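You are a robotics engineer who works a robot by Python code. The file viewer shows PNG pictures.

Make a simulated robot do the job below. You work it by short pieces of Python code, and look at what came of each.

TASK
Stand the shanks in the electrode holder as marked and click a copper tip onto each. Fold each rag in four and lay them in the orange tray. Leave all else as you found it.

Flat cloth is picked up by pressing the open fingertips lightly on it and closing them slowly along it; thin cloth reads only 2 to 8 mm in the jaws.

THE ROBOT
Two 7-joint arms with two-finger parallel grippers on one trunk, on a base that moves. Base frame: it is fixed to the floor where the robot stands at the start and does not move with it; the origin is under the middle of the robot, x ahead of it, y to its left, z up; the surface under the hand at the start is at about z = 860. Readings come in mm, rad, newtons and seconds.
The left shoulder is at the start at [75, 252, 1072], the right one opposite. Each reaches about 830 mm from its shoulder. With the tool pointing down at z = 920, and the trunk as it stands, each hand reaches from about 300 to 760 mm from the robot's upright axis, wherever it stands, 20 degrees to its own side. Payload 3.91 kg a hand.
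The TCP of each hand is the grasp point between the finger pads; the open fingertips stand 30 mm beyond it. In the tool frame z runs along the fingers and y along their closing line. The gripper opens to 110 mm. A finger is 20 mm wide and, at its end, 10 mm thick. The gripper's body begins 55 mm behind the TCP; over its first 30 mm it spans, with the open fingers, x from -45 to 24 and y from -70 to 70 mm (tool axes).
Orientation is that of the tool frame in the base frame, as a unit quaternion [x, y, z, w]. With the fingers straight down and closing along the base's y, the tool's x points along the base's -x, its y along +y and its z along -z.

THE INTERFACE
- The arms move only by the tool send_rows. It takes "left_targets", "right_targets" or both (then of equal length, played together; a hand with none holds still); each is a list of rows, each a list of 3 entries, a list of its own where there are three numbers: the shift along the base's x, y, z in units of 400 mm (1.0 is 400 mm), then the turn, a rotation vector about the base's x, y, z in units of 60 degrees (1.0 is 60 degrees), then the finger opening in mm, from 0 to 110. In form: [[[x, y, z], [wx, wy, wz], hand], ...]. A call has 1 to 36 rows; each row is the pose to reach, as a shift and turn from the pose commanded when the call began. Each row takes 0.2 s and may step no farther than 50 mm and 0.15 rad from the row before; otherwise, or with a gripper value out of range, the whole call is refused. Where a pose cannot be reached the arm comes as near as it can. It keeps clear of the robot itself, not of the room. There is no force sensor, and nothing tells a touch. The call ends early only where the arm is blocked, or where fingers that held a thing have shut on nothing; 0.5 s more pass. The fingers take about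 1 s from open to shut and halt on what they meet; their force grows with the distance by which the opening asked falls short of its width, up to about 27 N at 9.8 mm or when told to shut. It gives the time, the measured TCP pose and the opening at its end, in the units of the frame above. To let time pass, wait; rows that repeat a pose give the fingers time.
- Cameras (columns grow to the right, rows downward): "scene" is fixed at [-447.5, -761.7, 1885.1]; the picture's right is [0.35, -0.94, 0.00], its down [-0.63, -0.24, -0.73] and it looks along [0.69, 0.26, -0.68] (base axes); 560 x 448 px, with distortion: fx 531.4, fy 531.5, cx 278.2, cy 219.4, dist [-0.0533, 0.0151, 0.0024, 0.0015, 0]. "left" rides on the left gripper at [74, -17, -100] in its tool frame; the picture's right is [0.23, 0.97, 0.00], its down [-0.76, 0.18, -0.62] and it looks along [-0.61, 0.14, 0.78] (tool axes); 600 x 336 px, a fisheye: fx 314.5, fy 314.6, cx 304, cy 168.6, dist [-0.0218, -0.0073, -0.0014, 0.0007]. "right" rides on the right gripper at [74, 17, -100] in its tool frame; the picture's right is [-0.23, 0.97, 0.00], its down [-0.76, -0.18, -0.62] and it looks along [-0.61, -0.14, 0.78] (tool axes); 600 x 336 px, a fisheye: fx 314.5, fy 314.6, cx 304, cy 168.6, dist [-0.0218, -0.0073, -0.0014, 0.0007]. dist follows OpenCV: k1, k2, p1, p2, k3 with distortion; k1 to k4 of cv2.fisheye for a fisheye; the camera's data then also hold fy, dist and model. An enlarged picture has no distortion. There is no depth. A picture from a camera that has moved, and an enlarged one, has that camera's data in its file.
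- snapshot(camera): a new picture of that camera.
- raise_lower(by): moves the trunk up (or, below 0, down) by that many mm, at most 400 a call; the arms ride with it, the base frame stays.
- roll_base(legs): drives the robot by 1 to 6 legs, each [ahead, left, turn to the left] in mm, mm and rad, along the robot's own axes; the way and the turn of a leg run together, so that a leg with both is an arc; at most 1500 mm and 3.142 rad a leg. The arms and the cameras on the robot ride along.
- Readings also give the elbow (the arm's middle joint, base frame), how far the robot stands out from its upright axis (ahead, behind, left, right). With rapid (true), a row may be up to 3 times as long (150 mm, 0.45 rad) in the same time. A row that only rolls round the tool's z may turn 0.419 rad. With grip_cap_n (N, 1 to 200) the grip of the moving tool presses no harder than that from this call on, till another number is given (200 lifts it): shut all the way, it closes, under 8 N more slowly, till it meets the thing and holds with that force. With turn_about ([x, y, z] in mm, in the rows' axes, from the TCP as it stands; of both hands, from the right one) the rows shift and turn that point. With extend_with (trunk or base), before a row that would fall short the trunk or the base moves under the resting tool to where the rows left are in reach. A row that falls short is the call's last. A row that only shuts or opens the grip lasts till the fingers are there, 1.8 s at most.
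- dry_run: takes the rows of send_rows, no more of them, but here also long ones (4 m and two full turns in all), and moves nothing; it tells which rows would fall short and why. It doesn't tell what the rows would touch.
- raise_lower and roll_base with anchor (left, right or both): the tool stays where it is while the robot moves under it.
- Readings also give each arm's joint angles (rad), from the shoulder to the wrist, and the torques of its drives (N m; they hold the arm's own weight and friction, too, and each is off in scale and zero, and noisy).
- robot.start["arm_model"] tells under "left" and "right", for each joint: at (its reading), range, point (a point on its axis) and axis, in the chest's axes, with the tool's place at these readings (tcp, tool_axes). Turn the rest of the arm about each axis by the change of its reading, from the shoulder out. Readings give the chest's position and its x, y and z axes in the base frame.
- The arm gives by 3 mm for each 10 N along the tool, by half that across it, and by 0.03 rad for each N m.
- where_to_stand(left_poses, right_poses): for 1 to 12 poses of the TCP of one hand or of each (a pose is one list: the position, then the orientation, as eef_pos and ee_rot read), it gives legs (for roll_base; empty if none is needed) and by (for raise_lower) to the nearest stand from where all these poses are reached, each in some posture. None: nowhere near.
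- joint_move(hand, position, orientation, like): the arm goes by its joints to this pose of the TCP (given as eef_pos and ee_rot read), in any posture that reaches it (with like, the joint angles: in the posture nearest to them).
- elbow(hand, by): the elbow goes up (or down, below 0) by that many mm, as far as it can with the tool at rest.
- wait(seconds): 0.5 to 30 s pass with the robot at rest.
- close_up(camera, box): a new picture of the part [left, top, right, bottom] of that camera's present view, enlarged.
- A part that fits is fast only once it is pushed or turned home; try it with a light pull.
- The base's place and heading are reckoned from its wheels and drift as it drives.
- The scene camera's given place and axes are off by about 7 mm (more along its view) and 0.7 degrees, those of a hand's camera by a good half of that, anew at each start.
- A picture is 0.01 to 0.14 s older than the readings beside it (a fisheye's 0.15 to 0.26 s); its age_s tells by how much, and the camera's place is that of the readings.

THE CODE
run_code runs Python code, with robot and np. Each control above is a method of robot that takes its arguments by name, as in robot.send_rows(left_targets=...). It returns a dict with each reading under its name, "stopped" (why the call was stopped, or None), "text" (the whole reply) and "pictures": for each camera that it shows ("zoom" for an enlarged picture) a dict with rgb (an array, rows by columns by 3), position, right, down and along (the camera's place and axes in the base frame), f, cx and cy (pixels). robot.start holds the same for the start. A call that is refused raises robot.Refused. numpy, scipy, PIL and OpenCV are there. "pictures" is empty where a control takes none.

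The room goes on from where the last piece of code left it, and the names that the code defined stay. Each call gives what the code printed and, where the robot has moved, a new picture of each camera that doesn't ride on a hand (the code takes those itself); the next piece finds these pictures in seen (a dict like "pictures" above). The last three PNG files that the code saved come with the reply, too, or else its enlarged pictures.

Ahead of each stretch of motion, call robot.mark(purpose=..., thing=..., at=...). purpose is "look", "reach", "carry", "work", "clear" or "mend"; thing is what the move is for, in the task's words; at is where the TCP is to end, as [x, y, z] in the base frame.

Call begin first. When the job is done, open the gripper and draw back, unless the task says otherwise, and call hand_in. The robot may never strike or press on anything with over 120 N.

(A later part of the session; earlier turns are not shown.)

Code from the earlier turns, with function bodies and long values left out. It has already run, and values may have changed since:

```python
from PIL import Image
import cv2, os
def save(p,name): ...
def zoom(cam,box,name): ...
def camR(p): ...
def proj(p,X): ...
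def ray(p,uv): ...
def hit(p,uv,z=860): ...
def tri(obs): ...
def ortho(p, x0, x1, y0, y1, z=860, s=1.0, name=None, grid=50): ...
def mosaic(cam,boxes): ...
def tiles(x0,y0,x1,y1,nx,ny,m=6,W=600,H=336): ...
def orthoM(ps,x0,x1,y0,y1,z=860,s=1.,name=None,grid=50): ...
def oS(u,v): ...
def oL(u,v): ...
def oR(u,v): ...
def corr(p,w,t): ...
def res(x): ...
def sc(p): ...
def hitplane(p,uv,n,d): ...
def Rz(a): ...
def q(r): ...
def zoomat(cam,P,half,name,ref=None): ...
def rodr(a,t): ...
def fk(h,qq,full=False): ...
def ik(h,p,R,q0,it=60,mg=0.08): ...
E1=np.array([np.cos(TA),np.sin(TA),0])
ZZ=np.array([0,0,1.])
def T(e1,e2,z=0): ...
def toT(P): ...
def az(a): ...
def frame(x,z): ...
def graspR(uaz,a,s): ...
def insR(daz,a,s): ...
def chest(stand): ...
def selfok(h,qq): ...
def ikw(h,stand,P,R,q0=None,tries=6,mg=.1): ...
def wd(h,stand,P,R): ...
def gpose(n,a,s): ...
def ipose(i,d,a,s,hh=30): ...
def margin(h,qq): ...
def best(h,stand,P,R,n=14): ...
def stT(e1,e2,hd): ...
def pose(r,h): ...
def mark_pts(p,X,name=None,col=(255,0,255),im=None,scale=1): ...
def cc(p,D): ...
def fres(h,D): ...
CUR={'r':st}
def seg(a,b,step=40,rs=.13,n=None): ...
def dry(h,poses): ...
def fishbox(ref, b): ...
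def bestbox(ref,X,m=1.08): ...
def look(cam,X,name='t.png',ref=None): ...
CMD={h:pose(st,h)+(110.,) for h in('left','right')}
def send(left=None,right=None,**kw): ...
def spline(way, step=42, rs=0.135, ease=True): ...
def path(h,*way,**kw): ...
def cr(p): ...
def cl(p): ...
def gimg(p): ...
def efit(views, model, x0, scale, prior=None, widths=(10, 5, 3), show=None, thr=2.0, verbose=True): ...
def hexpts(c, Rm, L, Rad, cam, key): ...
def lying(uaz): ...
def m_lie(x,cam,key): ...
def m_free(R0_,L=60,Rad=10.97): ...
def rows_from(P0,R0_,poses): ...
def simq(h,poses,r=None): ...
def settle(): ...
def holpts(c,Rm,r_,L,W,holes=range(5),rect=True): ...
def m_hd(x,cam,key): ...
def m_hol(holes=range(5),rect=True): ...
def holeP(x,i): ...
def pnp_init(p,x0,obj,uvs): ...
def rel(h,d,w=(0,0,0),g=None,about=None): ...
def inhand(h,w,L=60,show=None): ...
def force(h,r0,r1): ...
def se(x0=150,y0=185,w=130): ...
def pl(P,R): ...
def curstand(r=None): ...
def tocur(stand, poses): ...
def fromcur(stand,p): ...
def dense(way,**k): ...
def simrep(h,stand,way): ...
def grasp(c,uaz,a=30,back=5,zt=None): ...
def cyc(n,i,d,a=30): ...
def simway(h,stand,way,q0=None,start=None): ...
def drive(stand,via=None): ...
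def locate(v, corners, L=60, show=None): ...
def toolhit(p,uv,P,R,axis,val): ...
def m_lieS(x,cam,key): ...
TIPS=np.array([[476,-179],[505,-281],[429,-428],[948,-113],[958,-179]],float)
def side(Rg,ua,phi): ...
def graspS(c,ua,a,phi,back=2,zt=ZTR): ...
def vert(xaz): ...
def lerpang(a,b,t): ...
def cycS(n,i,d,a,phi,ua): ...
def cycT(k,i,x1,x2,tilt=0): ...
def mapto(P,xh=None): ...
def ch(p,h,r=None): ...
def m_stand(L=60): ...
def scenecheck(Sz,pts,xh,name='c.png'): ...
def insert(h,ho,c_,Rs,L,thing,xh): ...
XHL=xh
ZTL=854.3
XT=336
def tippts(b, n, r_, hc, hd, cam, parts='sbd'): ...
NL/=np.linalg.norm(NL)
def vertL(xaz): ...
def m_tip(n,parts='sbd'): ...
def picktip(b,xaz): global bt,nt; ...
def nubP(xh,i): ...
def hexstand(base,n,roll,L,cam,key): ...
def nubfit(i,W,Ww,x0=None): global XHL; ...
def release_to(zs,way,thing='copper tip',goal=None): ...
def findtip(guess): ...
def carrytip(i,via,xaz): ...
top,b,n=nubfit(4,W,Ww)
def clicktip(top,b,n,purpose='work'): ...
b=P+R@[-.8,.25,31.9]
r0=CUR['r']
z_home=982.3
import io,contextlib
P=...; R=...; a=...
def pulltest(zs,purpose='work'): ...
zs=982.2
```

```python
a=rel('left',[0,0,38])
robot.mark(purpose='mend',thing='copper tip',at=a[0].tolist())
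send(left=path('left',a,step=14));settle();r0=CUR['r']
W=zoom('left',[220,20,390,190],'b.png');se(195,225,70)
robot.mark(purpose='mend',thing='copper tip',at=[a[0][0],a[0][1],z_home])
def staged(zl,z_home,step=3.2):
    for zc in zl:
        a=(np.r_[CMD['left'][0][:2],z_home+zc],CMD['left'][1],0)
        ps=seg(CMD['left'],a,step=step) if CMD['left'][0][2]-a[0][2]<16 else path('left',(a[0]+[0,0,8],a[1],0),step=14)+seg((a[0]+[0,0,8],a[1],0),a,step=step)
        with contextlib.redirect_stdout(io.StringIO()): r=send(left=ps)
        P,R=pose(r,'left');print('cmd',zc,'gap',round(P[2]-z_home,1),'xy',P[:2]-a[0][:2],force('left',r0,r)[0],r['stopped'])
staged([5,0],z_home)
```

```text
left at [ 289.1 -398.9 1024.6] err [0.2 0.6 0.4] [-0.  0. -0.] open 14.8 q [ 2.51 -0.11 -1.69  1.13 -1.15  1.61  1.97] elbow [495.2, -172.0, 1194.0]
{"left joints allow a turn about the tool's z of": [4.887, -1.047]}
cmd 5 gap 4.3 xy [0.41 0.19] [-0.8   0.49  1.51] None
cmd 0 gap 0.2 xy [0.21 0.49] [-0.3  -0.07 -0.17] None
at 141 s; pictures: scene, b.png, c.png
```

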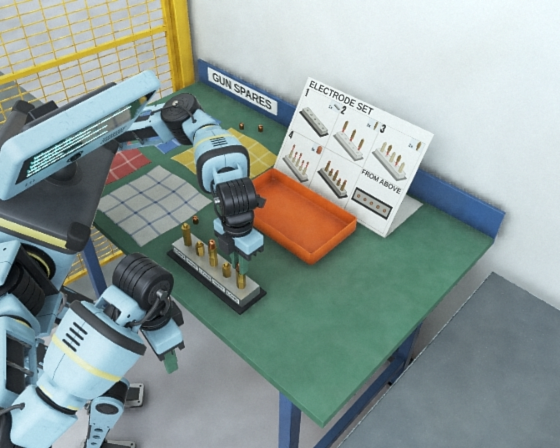

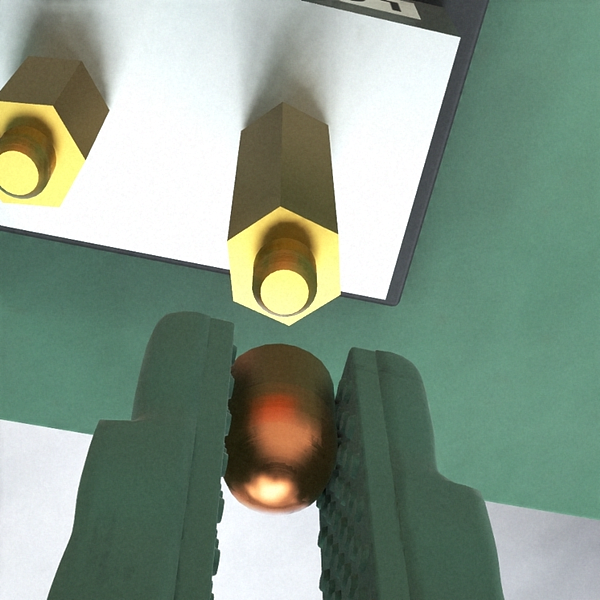

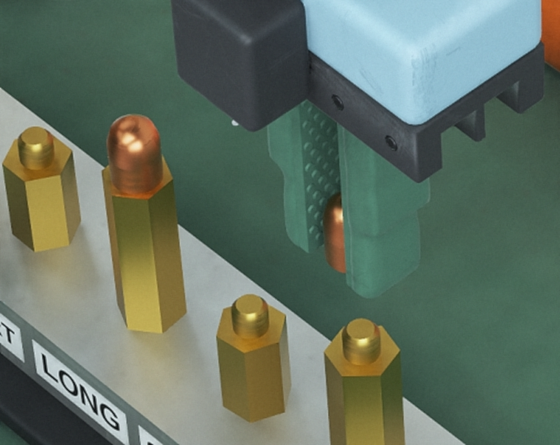

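```python
staged([-8,-15],z_home)
zs=pose(CUR['r'],'left')[0][2];pulltest(zs,'mend');se(185,225,90);
```

```text
cmd -8 gap 0.0 xy [0.21 0.69] [ -0.94  -0.01 -16.42] None
cmd -15 gap 0.0 xy [0.31 0.79] [ -1.55  -0.08 -31.75] None
left at [ 289.3 -399.4  986.4] err [0.4 0.1 0.1] [-0.  0. -0.] open 14.8 q [ 2.47 -0.1  -1.74  1.18 -1.17  1.53  1.99] elbow [500.3, -176.0, 1180.1]
{"left joints allow a turn about the tool's z of": [5.061, -1.047]}
pull [-0.74  0.71  0.2 ] 4.100000000000023
at 145 s; pictures: scene, a.png, c.png
```

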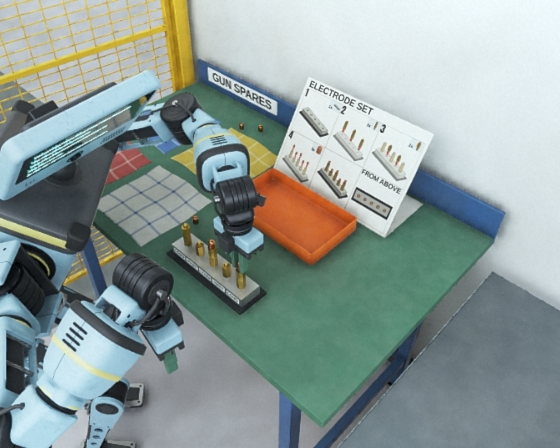

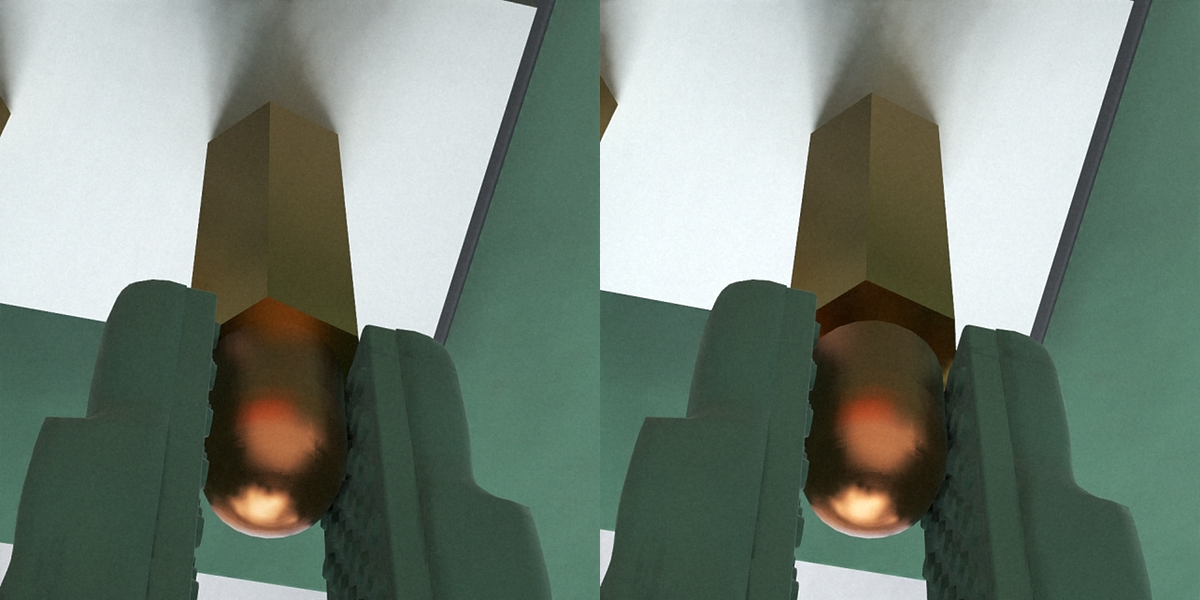

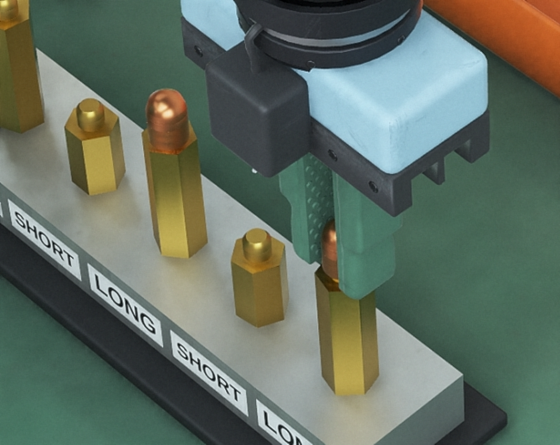

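```python
Bz=zoom('left',[255,75,355,175],'t.png');w=ch(Bz,'left');P,R=pose(CUR['r'],'left')
Bw=zoom('left',[220,20,390,190],'t.png');ww=ch(Bw,'left')
def m1(x,cam,key):
    nn=NL+[x[4],x[5],0];return hexstand(x[:3],nn/np.linalg.norm(nn),x[3],60,cam,key)
x=efit([ww,w],m1,[288.9,-398,891.3,232.5,0,0],[1,1,1,1,.02,.02],widths=(6,3,2),show='a.png');nn=NL+[x[4],x[5],0];nn/=np.linalg.norm(nn);ht=x[:3]+60*nn;print(x,x[4:]*1000,'hex top in tool',R.T@(ht-P))
y=efit([w],lambda y,cam,key:tippts(ht+nn*y[0]+R[:,1]*y[1],nn,8,12.2,12.3,cam,'b'),[4,0],[1,1],widths=(14,6,3),show='b.png',thr=.8);print('gap, side',y,'tip bottom in tool',R.T@(ht+nn*y[0]-P))
y=efit([w],lambda y,cam,key:tippts(ht+nn*y[0]+R[:,1]*y[1],nn,8,12.2,12.3,cam,'d'),[4,0],[1,1],widths=(14,6,3),thr=.8);print('gap by dome',y)
g=CUR['r']['left_opening']/2;mark_pts(w,[P+R@[10.3,sg*g,30] for sg in(-1,1)],'t.png');
zoom('scene',[198,228,248,298],'c.png');
```

```text
fit n 201 med 0.14
[ 288.7  -398.    890.97  232.33   -0.     -0.  ] [-2.66 -1.02] hex top in tool [-0.88  0.25 35.44]
fit n 38 med 0.25
gap, side [ 3.74 -0.11] tip bottom in tool [-0.89  0.26 31.7 ]
fit n 39 med 0.98
gap by dome [ 3.65 -0.03]
at 145 s; pictures: b.png, t.png, c.png
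```

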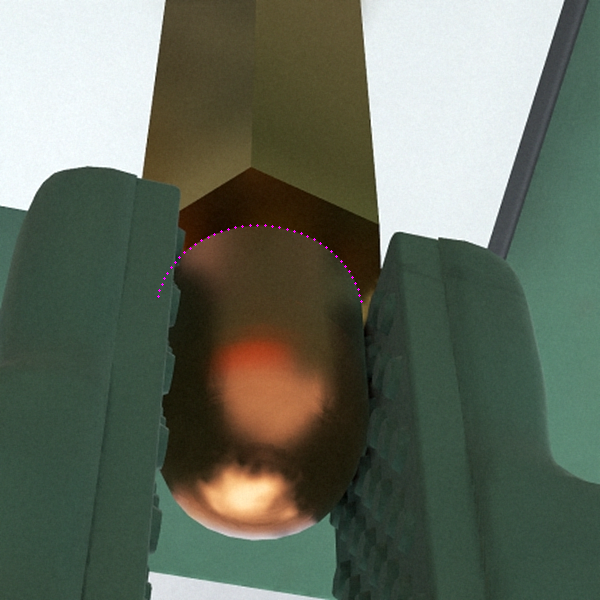

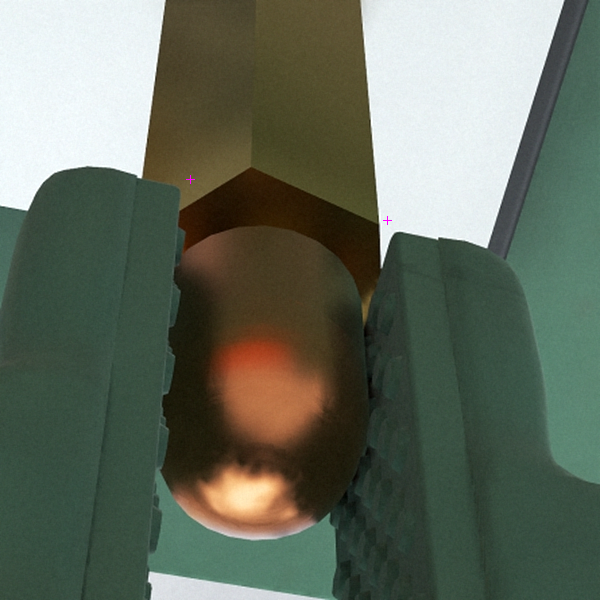

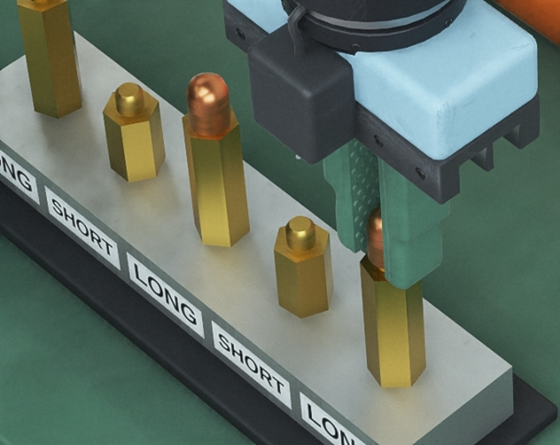

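```python
a=rel('left',[0,0,70])
robot.mark(purpose='mend',thing='copper tip',at=a[0].tolist())
send(left=path('left',a,step=22));r0=CUR['r']
robot.mark(purpose='mend',thing='copper tip',at=[a[0][0],a[0][1],z_home])
def down_to(zc,z_home):
    R=CMD['left'][1];a=(np.r_[CMD['left'][0][:2],z_home+zc],R,0);m=(np.r_[a[0][:2],z_home+14],R,0)
    r=send(left=path('left',m,step=22)+seg(m,a,step=3));P,R=pose(r,'left');print('cmd',zc,'gap',round(P[2]-z_home,1),force('left',r0,r)[0])
down_to(0,z_home)
```

```text
left at [ 289.2 -399.6 1055.9] err [ 0.3 -0.1 -0.4] [-0.  0. -0.] open 14.8 q [ 2.56 -0.13 -1.68  1.06 -1.11  1.66  1.94] elbow [486.0, -167.0, 1208.9]
{"left joints allow a turn about the tool's z of": [4.887, -1.222]}
left at [ 289.4 -399.1  982.3] err [0.5 0.4 0. ] [-0.  0. -0.] open 14.8 q [ 2.46 -0.1  -1.74  1.18 -1.18  1.53  2.  ] elbow [501.1, -177.0, 1176.9]
{"left joints allow a turn about the tool's z of": [5.061, -1.047]}
cmd 0 gap 0.0 [-0.75  0.21 -0.21]
at 148 s; pictures: scene
```

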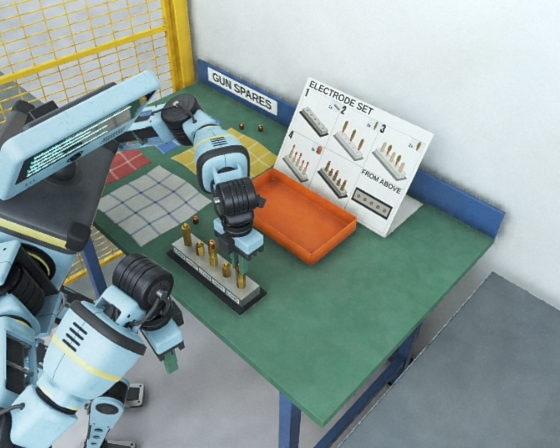

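```python
staged([-9],z_home)
zs=pose(CUR['r'],'left')[0][2];pulltest(zs,'mend');se(185,225,90);
```

```text
cmd -9 gap -0.1 xy [0.51 0.59] [ -1.25  -0.52 -19.96] None
left at [ 289.4 -399.3  985.4] err [ 0.5  0.2 -0.8] [-0.  0. -0.] open 14.8 q [ 2.46 -0.1  -1.74  1.18 -1.18  1.53  1.99] elbow [499.9, -176.0, 1178.0]
{"left joints allow a turn about the tool's z of": [5.061, -1.047]}
pull [-0.92  0.11 -0.17] 3.2999999999999545
at 151 s; pictures: scene, a.png, c.png
```

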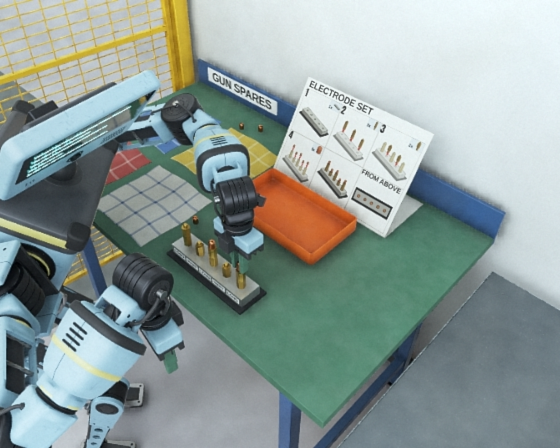

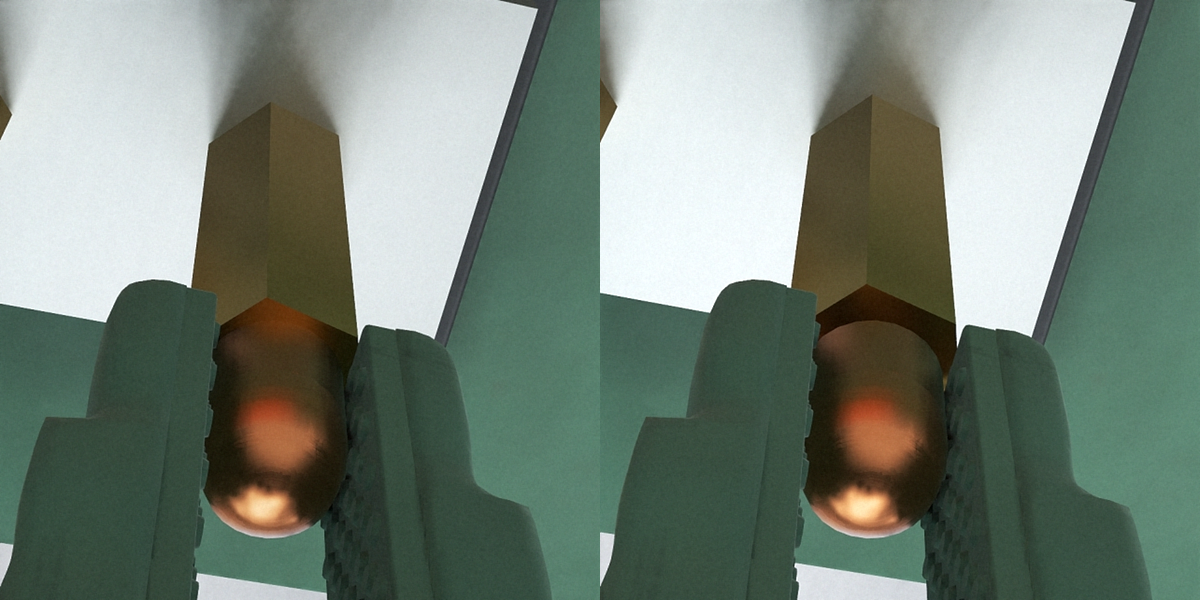

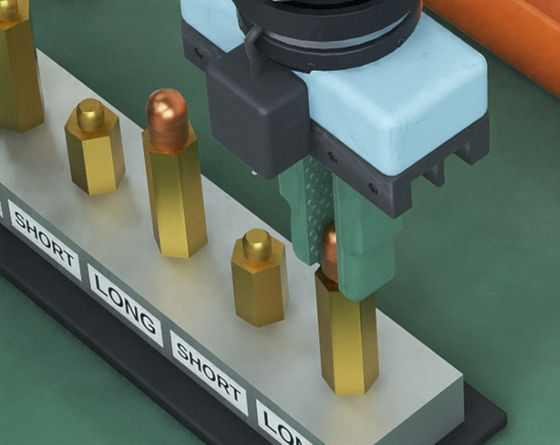

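```python
bt=np.array([-.89,.26,31.7]);R=CMD['left'][1];P=CMD['left'][0]
Ph=nubP(XHL,3)+NL*15-R@bt
ps=path('left',(P+[0,0,24],R,0),(np.r_[Ph[:2],P[2]+24],R,0),(Ph,R,0),step=22);t=dry('left',ps);print(len(ps),t,[np.round(p[0],0) for p in ps]);assert t.startswith('every')
robot.mark(purpose='mend',thing='copper tip',at=Ph.tolist())
send(left=ps);settle()
W=zoom('left',[220,20,390,190],'t.png');Ww=zoom('left',[130,0,470,200],'t.png');os.remove('t.png')
top,b,n=nubfit(3,W,Ww);se(185,225,90);
```

```text
6 every row is in reach [array([ 289., -399.,  995.]), array([ 293., -390., 1009.]), array([ 300., -374., 1010.]), array([ 307., -358., 1006.]), array([ 309., -353.,  990.]), array([ 309., -353.,  980.])]
left at [ 309.7 -352.8  979.7] err [ 0.4  0.6 -0.7] [-0.  0. -0.] open 14.8 q [ 2.5   0.05 -1.75  1.47 -1.17  1.47  2.12] elbow [546.1, -158.0, 1192.1]
{"left joints allow a turn about the tool's z of": [5.061, -1.222]}
fit n 724 med 0.32
holder [ 328.21 -306.24  891.7 ] [  10.63   -1.47 -403.78]
fit n 172 med 0.15
base [ 308.28 -352.22  891.18  254.09   -0.     -0.  ] nub top [ 308.08 -352.67  933.18] nominal [ 308.42 -352.63  933.17]
fit n 76 med 0.44
tip in tool [-0.92  0.16 31.7 ] bottom [ 308.9  -352.44  948.4 ] axis [ -1.16  -9.09 999.96]
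at 153 s; pictures: scene, b.png, a.png, c.png
```

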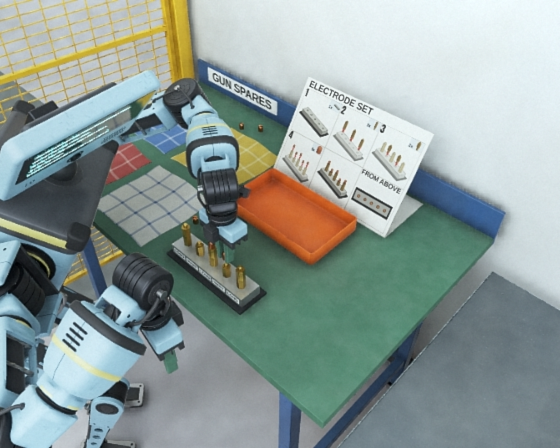

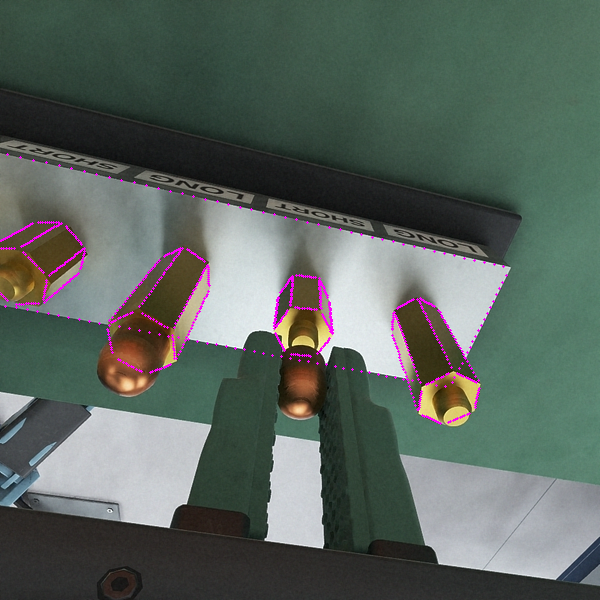

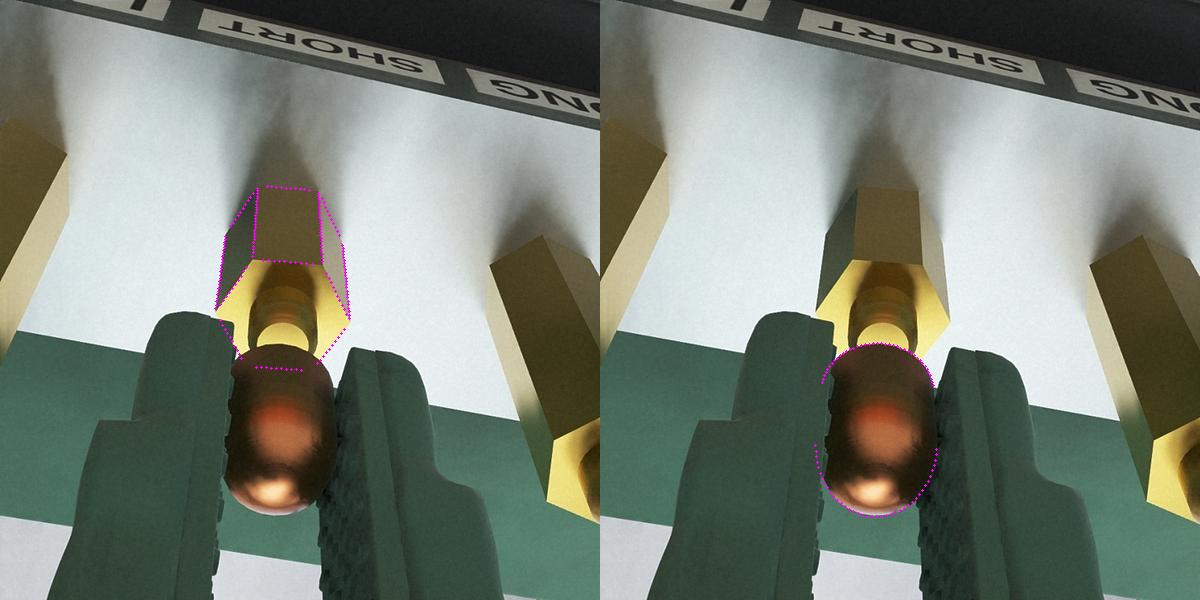

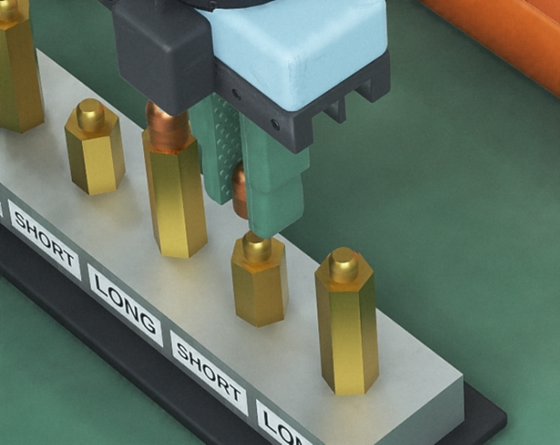

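```python
r0=CUR['r'];a1=rel('left',top+n*2-b);z_home=a1[0][2]-12.3
robot.mark(purpose='work',thing='copper tip',at=[a1[0][0],a1[0][1],z_home])
send(left=seg(CMD['left'],a1,step=7))
staged([6,4,2.5,1,-1,-4,-9],z_home)
zs=pose(CUR['r'],'left')[0][2];pulltest(zs);se(185,225,90);
```

```text
left at [ 308.8 -353.5  967.5] err [0.3 0.1 0.3] [-0.  0. -0.] open 14.8 q [ 2.48  0.05 -1.76  1.48 -1.18  1.45  2.12] elbow [546.0, -161.1, 1186.3]
{"left joints allow a turn about the tool's z of": [5.061, -1.222]}
cmd 6 gap 6.6 xy [0.5 0.2] [-1.37  0.81 -1.68] None
cmd 4 gap 5.9 xy [0.4 0. ] [-0.87  0.49 -3.53] None
cmd 2.5 gap 5.5 xy [0.3 0.1] [-0.54  0.42 -6.04] None
cmd 1 gap 5.2 xy [0.4 0.2] [-0.79  0.64 -7.7 ] None
cmd -1 gap 4.1 xy [0.5 0.3] [ -1.05  -0.16 -10.39] None
cmd -4 gap 3.2 xy [0.6 0.2] [ -1.52   0.05 -15.08] None
cmd -9 gap -0.7 xy [0.4 0.3] [ -1.59  -0.15 -20.  ] None
left at [ 308.9 -353.5  957.4] err [ 0.4  0.1 -0.8] [-0. -0. -0.] open 14.8 q [ 2.47  0.05 -1.77  1.48 -1.2   1.44  2.13] elbow [547.0, -162.2, 1180.1]
{"left joints allow a turn about the tool's z of": [5.061, -1.222]}
pull [-0.65  0.72  2.47] 3.5
at 159 s; pictures: scene, a.png, c.png
```

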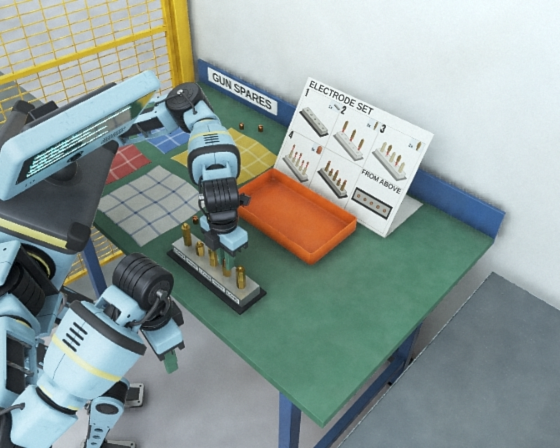

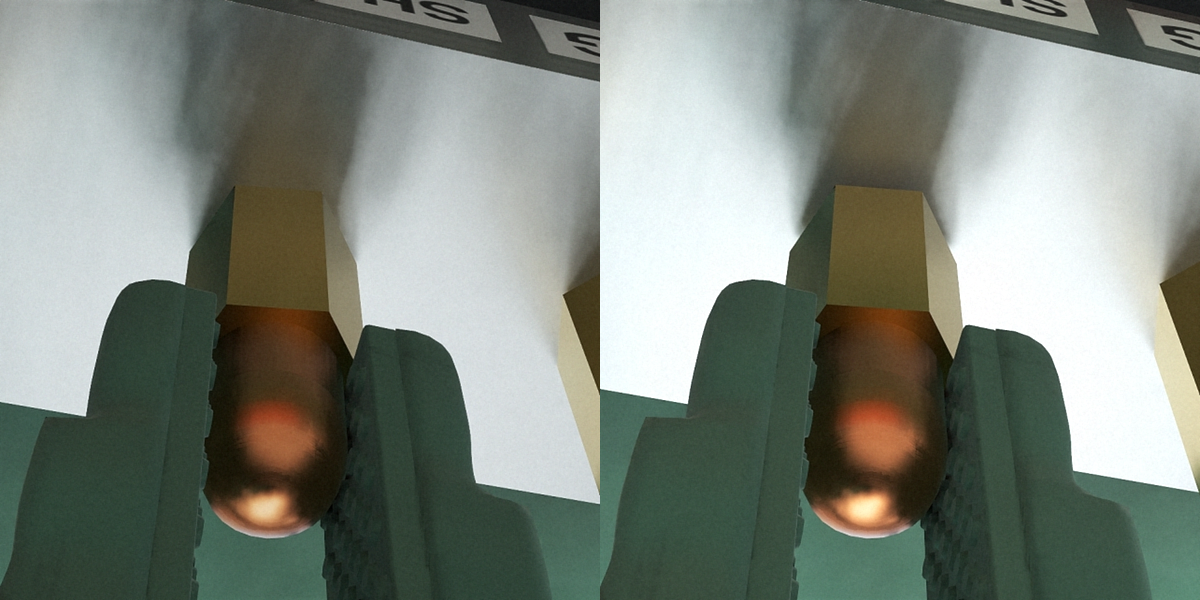

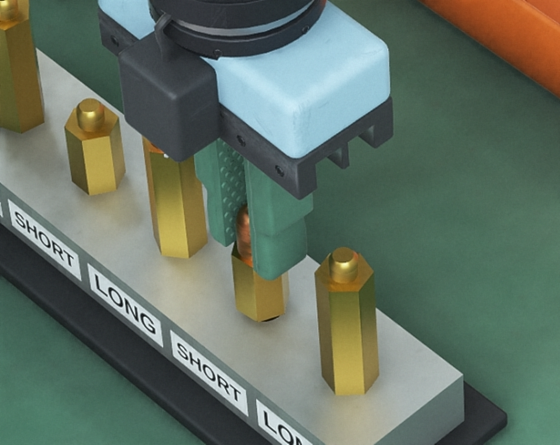

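```python
tp=mapto(TIPS[0],XHL);tp[2]=ZTL;Ppre=tp+NL*67;P=CMD['left'][0];X1=320
way=[(P+E1*35+[0,0,62],vertL(XT),34),(np.r_[tp[:2]*.7+P[:2]*.3+E1[:2]*30,1012],vertL(X1+6),36),(Ppre+[0,0,35],vertL(X1),36),(Ppre,vertL(X1),36)]
ps=spline([(P,vertL(XT),30),(P+[0,0,30],vertL(XT),32)]+way);print([toT(p[0]).round(0) for p in ps]);o=simq('left',ps+[(tp+NL*32.5,vertL(X1),30)]);print(o[::-2]);print(dry('left',ps+[(tp+NL*32.5,vertL(X1),30)]))
```

```text
[array([ 421., -210.,  978.]), array([ 444., -207., 1009.]), array([ 466., -179., 1019.]), array([ 480., -142., 1017.]), array([ 493., -105., 1015.]), array([ 506.,  -68., 1012.]), array([513., -32., 998.]), array([512.,  -1., 974.]), array([512.,  20., 941.]), array([512.,  21., 921.])]
[[   2.42    0.79   -1.88    2.31   -1.47    1.37    1.95    0.01  732.66   -9.4  1137.26]
 [   2.52    0.8    -1.8     2.29   -1.31    1.45    1.92    0.03  730.43    0.24 1162.96]
 [   2.58    0.66   -1.73    2.07   -1.18    1.53    1.93    0.02  701.28  -32.09 1193.6 ]
 [   2.58    0.43   -1.72    1.81   -1.15    1.53    1.99    0.02  650.28  -85.92 1207.05]
 [   2.55    0.19   -1.72    1.53   -1.14    1.54    2.02    0.02  586.95 -132.72 1207.27]
 [   2.5     0.05   -1.75    1.46   -1.17    1.47    2.12    0.01  545.76 -159.48 1189.64]]
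every row is in reach
at 159 s; pictures: scene
```

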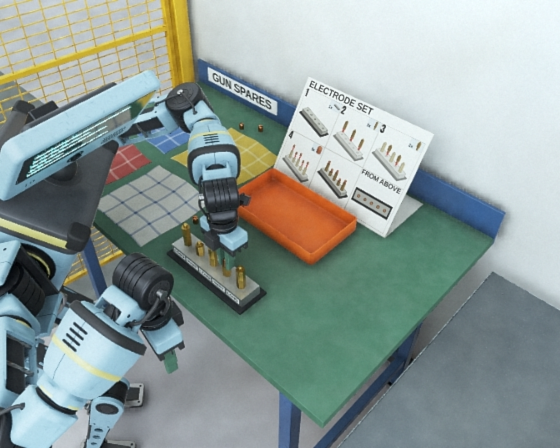

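```python
release_to(zs,way,goal=('copper tip',tp+NL*32.5))
x=findtip(tp);se(165,205,120);
```

```text
10 every row is in reach
left at [ 309.1 -353.4  953.7] err [ 0.6  0.2 -0.2] [-0.  0. -0.] open 29.5 q [ 2.46  0.05 -1.78  1.49 -1.2   1.43  2.13] elbow [546.9, -162.9, 1178.9]
{"left joints allow a turn about the tool's z of": [5.061, -1.222]}
left at [ 482.2 -175.2  920.9] err [ 1.   0.2 -0.4] [-0.    0.01 -0.  ] open 36.7 q [ 2.48  0.81 -1.82  2.3  -1.37  1.42  1.92] elbow [733.1, -1.0, 1151.9]
{"left joints allow a turn about the tool's z of": [4.887, -1.047]}
fit n 107 med 0.41
tip [ 477.14 -175.5   855.43] guess [ 481.38 -174.48  854.3 ]
at 162 s; pictures: scene, t.png, a.png, c.png
```

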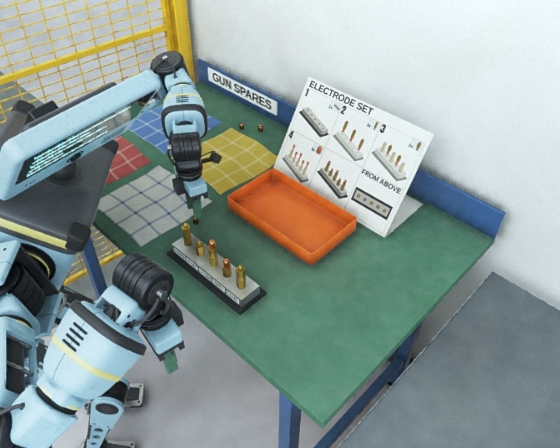

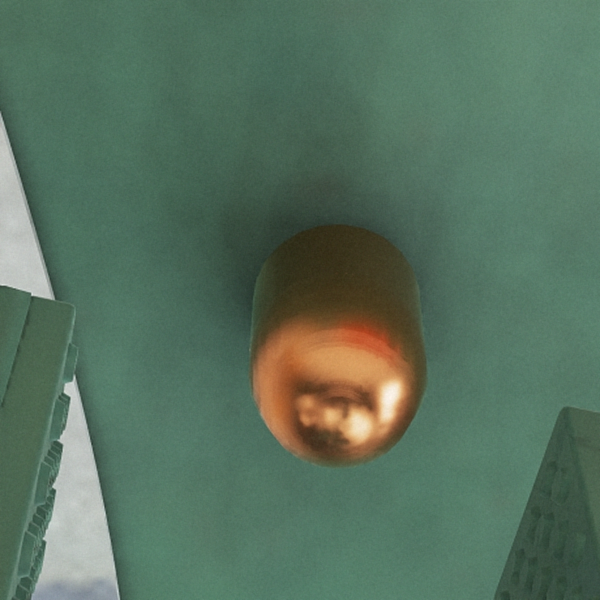

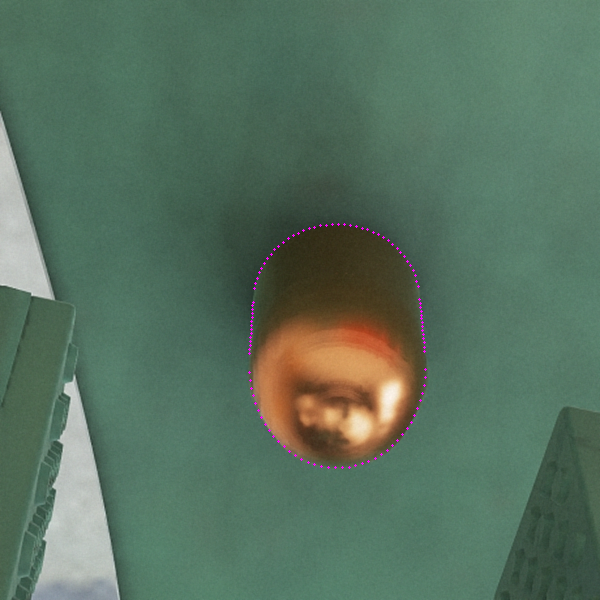

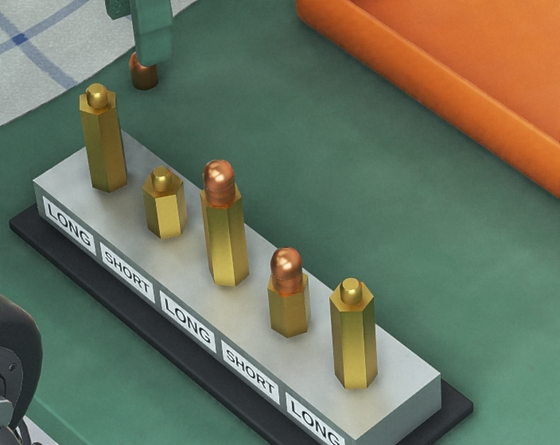

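```python
Pg,Rg=picktip(x,X1)
top,b,n=carrytip(4,[(T(495,-80,1005),vertL(326),0),(T(465,-220,1022),vertL(333),0)],XT)
```

```text
left at [ 477.2 -175.5  888.1] err [0.1 0.4 0.2] [ 0.  0. -0.] open 15.1 q [ 2.4   0.78 -1.86  2.31 -1.47  1.38  1.96] elbow [731.0, -11.9, 1135.2]
{"left joints allow a turn about the tool's z of": [4.887, -1.047]}
tip in tool [ 0.27  0.34 32.66]
10 every row is in reach
left at [ 288.2 -398.9 1008. ] err [-0.3  0.2 -0.3] [ 0. -0. -0.] open 15.1 q [ 2.49 -0.1  -1.7   1.15 -1.16  1.58  1.99] elbow [495.9, -174.0, 1187.0]
{"left joints allow a turn about the tool's z of": [4.887, -1.047]}
fit n 505 med 0.25
holder [ 328.95 -306.33  891.82] [  11.6    -4.48 -409.32]
fit n 139 med 0.14
base [ 289.01 -397.98  890.61  232.24    0.     -0.  ] nub top [ 288.57 -398.9   960.6 ] nominal [ 288.69 -398.79  960.59]
fit n 73 med 0.32
tip in tool [ 0.01  0.22 32.67] bottom [ 288.67 -398.44  975.23] axis [ -7.94 -11.96 999.9 ]
at 167 s; pictures: scene, b.png, a.png
```

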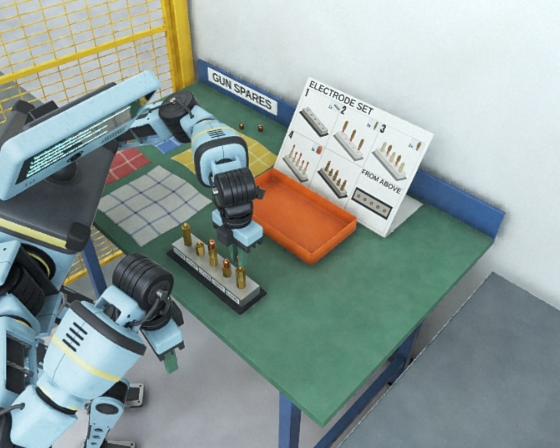

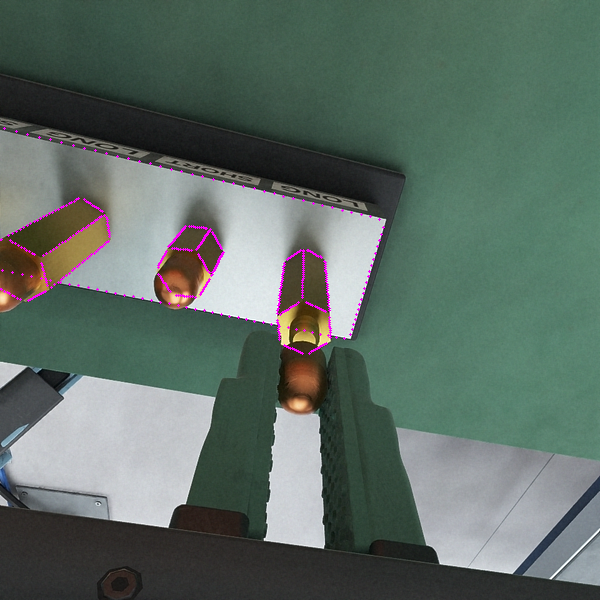

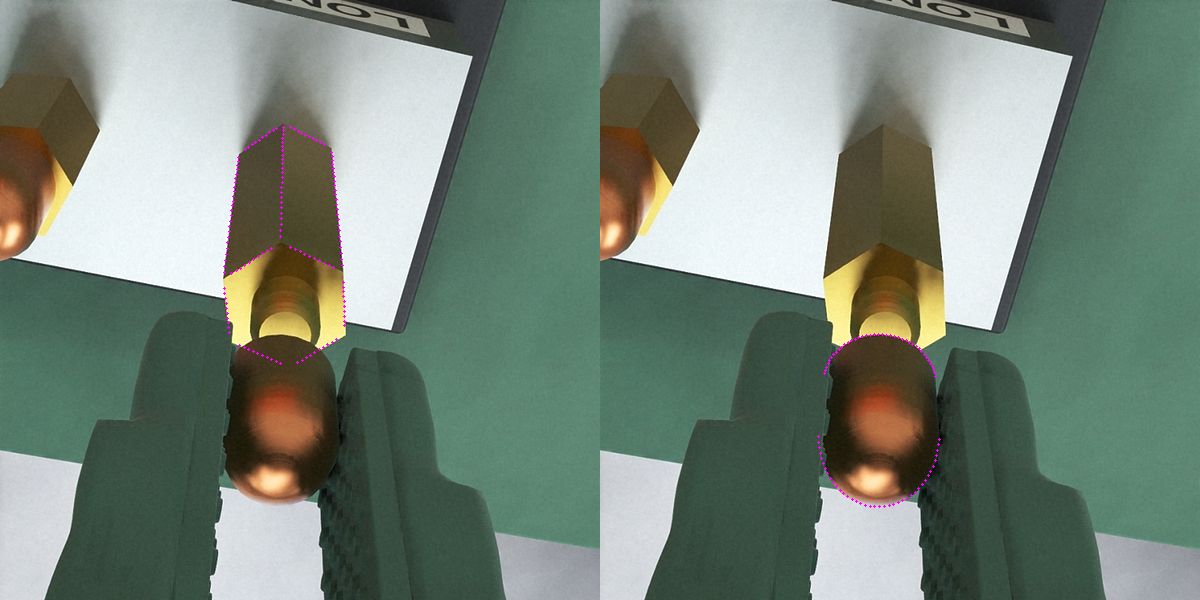

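```python
def topcatch(top,b,n,purpose='work'):
    global r0,z_home
    r0=CUR['r'];a1=rel('left',top+n*2-b);z_home=a1[0][2]-12.3;a2=(np.r_[a1[0][:2],z_home+5],a1[1],0)
    robot.mark(purpose=purpose,thing='copper tip',at=[a1[0][0],a1[0][1],z_home])
    r=send(left=seg(CMD['left'],a1,step=7)+seg(a1,a2,step=2.5));gap=pose(r,'left')[0][2]-z_home;print('gap',gap,force('left',r0,r)[0]);return gap
gap=topcatch(top,b,n)
if gap<8: staged([0],z_home)
```

```text
left at [ 288.5 -399.4  988.3] err [ 0.2  0.2 -0.1] [-0. -0. -0.] open 15.1 q [ 2.46 -0.1  -1.72  1.17 -1.18  1.55  2.  ] elbow [499.0, -177.0, 1177.8]
{"left joints allow a turn about the tool's z of": [5.061, -1.047]}
gap 4.931713560827006 [-0.91 -0.18  0.98]
cmd 0 gap -0.2 xy [-0.14  0.21] [-0.93  0.35  0.21] None
at 169 s; pictures: scene
```

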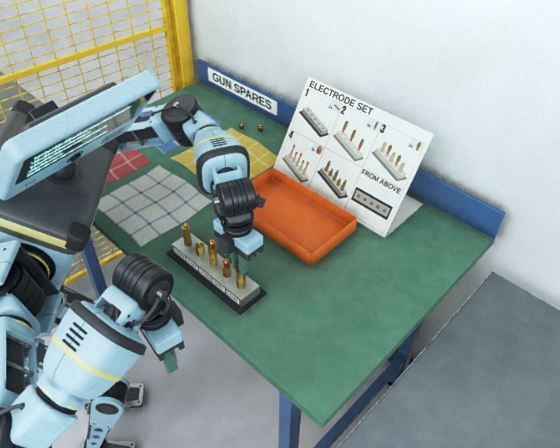

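```python
P,R,_=CMD['left'];R2=vertL(XT-35)
robot.mark(purpose='mend',thing='copper tip',at=P.tolist())
P2=P+R@bt-R2@bt
a=(P+[0,0,-8],R,0);up=(P+[0,0,16],R,0);up2=(P2+[0,0,18],R2,0);dn=(P2+[0,0,2],R2,0)
send(left=seg(CMD['left'],a,step=4)+seg(a,up,step=8)+seg(up,up2));settle()
W=zoom('left',[220,20,390,190],'t.png');Ww=zoom('left',[130,0,470,200],'t.png');os.remove('t.png')
top,b,n=nubfit(4,W,Ww)
gap=topcatch(top,b,n,'mend')
if gap<8: staged([1],z_home)
```

```text
left at [ 289.  -399.7 1001.6] err [ 0.4 -0.1  0.2] [-0.  0. -0.] open 15.1 q [ 2.46 -0.1  -1.67  1.15 -1.2   1.59  1.38] elbow [500.0, -177.0, 1177.1]
{"left joints allow a turn about the tool's z of": [4.363, -1.745]}
fit n 743 med 0.34
holder [ 328.93 -306.15  891.86] [   8.56   -6.98 -405.89]
fit n 168 med 0.14
base [ 289.31 -397.85  890.9   232.64   -0.     -0.  ] nub top [ 288.66 -398.55  960.89] nominal [ 288.85 -398.51  960.89]
fit n 78 med 0.4
tip in tool [-0.    0.19 32.66] bottom [ 288.78 -399.45  968.74] axis [ -4.66  -9.23 999.95]
left at [ 288.7 -399.1  988.2] err [ 0.3 -0.4 -0. ] [-0.  0.  0.] open 15.1 q [ 2.44 -0.09 -1.69  1.18 -1.22  1.57  1.4 ] elbow [502.0, -178.0, 1171.0]
{"left joints allow a turn about the tool's z of": [4.363, -1.745]}
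gap 4.974161663542759 [ 0.55 -0.19 -0.73]
cmd 1 gap 1.1 xy [ 0.46 -0.37] [-0.12  0.34  0.25] None
at 173 s; pictures: scene, b.png, a.png
```

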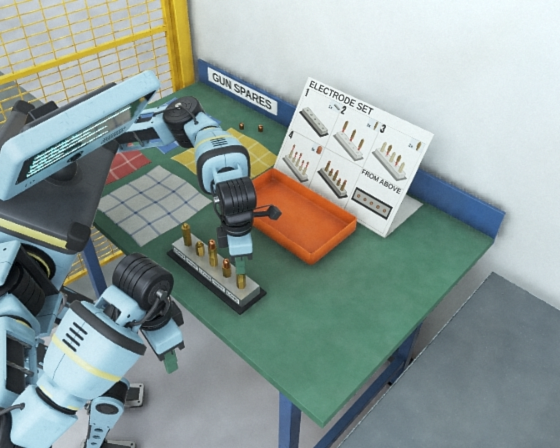

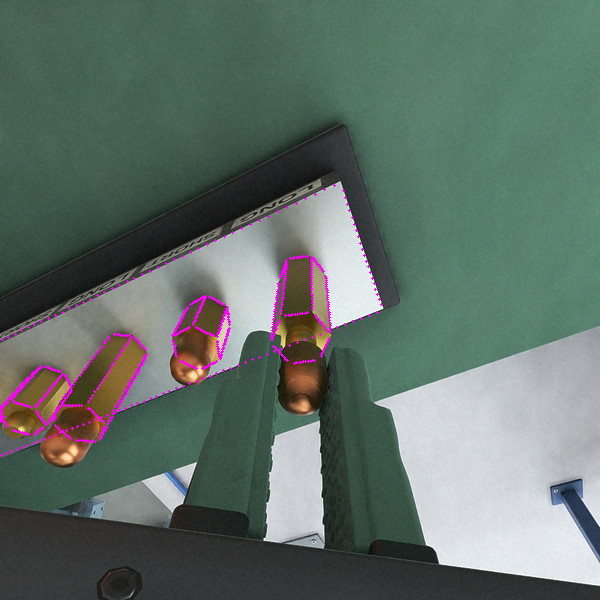

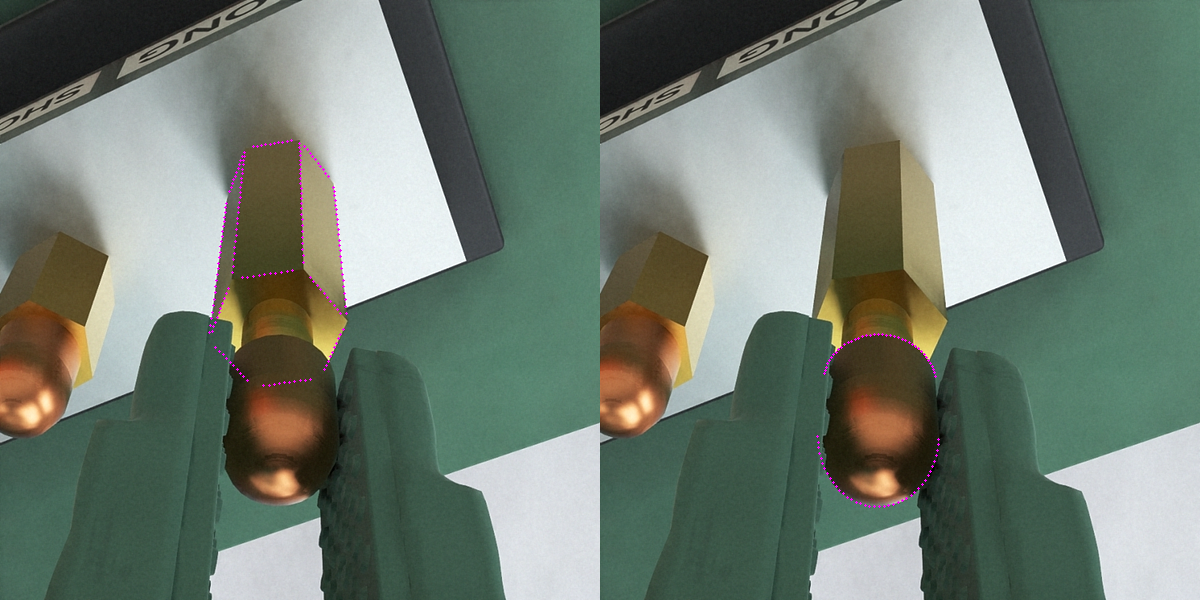

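```python
P,R,_=CMD['left'];X1=312;R2=vertL(X1)
Ph=nubP(XHL,0)+NL*15-R2@bt
ps=path('left',(P+[0,0,42],R,0),(np.r_[Ph[:2],P[2]+44],R2,0),(Ph,R2,0),step=36);t=dry('left',ps);print(len(ps),t,[np.round(toT(p[0]),0) for p in ps]);assert t.startswith('every')
robot.mark(purpose='mend',thing='copper tip',at=Ph.tolist())
send(left=ps);settle()
W=zoom('left',[220,20,390,190],'t.png');Ww=zoom('left',[130,0,470,200],'t.png');os.remove('t.png')
top,b,n=nubfit(0,W,Ww)
```

```text
8 every row is in reach [array([ 418., -259., 1002.]), array([ 419., -239., 1026.]), array([ 419., -204., 1027.]), array([ 420., -169., 1027.]), array([ 421., -135., 1027.]), array([ 421., -100., 1028.]), array([ 422.,  -66., 1024.]), array([ 422.,  -59., 1010.])]
left at [ 368.5 -215.4 1010.8] err [ 0.7 -0.4  0.3] [ 0.    0.   -0.01] open 15.1 q [ 2.59  0.42 -1.63  2.06 -1.12  1.5   1.94] elbow [647.0, -86.1, 1212.1]
{"left joints allow a turn about the tool's z of": [5.061, -1.222]}
fit n 505 med 0.38
holder [ 329.27 -306.77  889.88] [  11.98   -1.39 -398.01]
fit n 144 med 0.09
base [ 368.43 -214.9   892.21  207.92   -0.     -0.  ] nub top [ 367.97 -215.74  962.21] nominal [ 367.77 -215.39  961.06]
fit n 75 med 0.38
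tip in tool [-0.    0.18 32.67] bottom [ 368.3  -214.56  977.94] axis [ -4.51 -16.23 999.86]
at 176 s; pictures: scene, b.png, a.png
```

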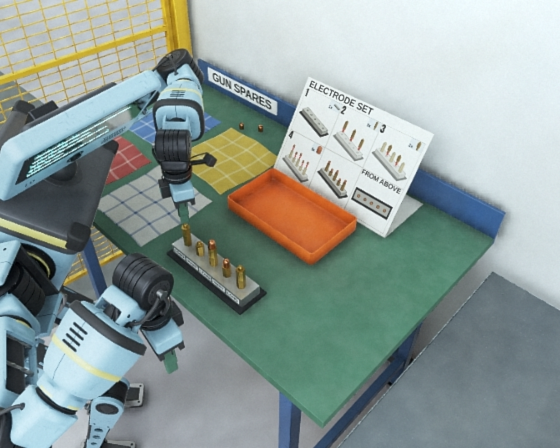

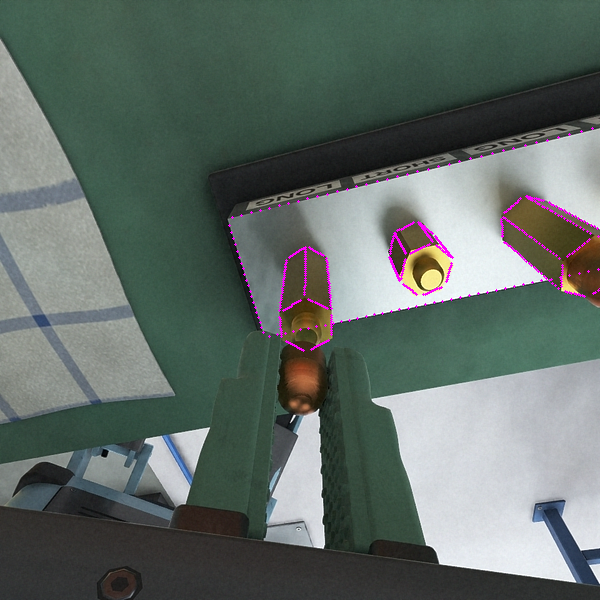

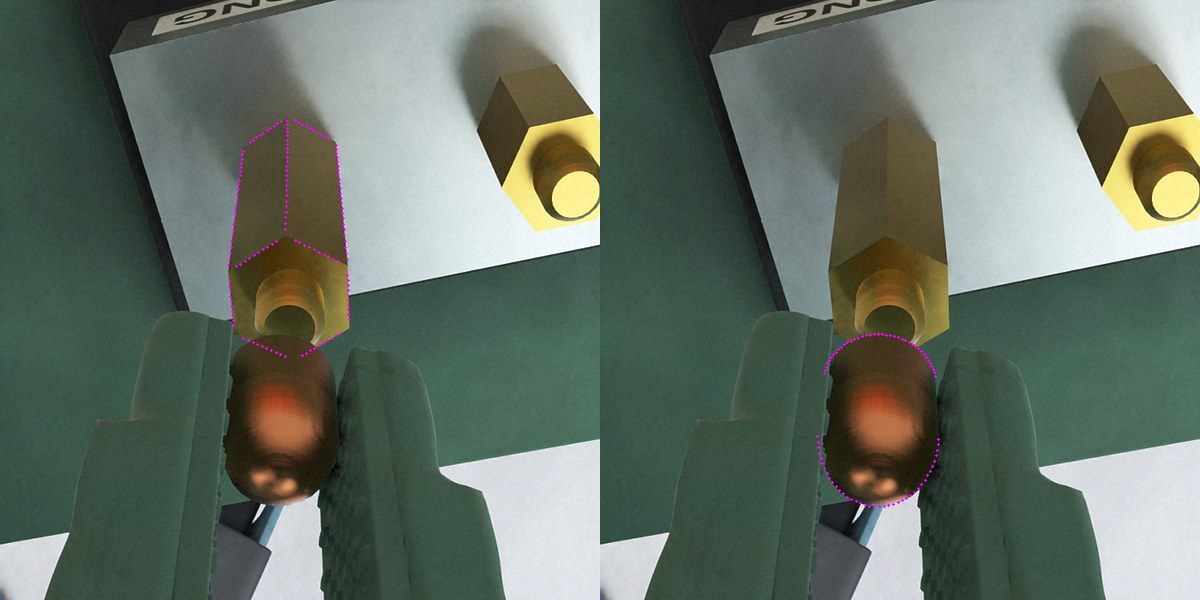

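```python
gap=topcatch(top,b,n)
if gap<8:
    staged([0],z_home)
    g0=pose(CUR['r'],'left')[0][2]-z_home
    if g0>2:
        staged([-9.5],z_home);zs=pose(CUR['r'],'left')[0][2];pulltest(zs)
se(150,205,90);
```

```text
left at [ 368.1 -216.4  990. ] err [ 0.7 -0.2  0.5] [ 0.01  0.   -0.01] open 15.1 q [ 2.55  0.42 -1.66  2.08 -1.17  1.47  1.96] elbow [648.1, -91.0, 1202.0]
{"left joints allow a turn about the tool's z of": [5.061, -1.222]}
gap 5.534610165522963 [ 0.17 -0.07 -1.94]
cmd 0 gap -0.5 xy [ 0.48 -0.11] [0.17 0.59 0.88] None
at 178 s; pictures: scene, c.png
```

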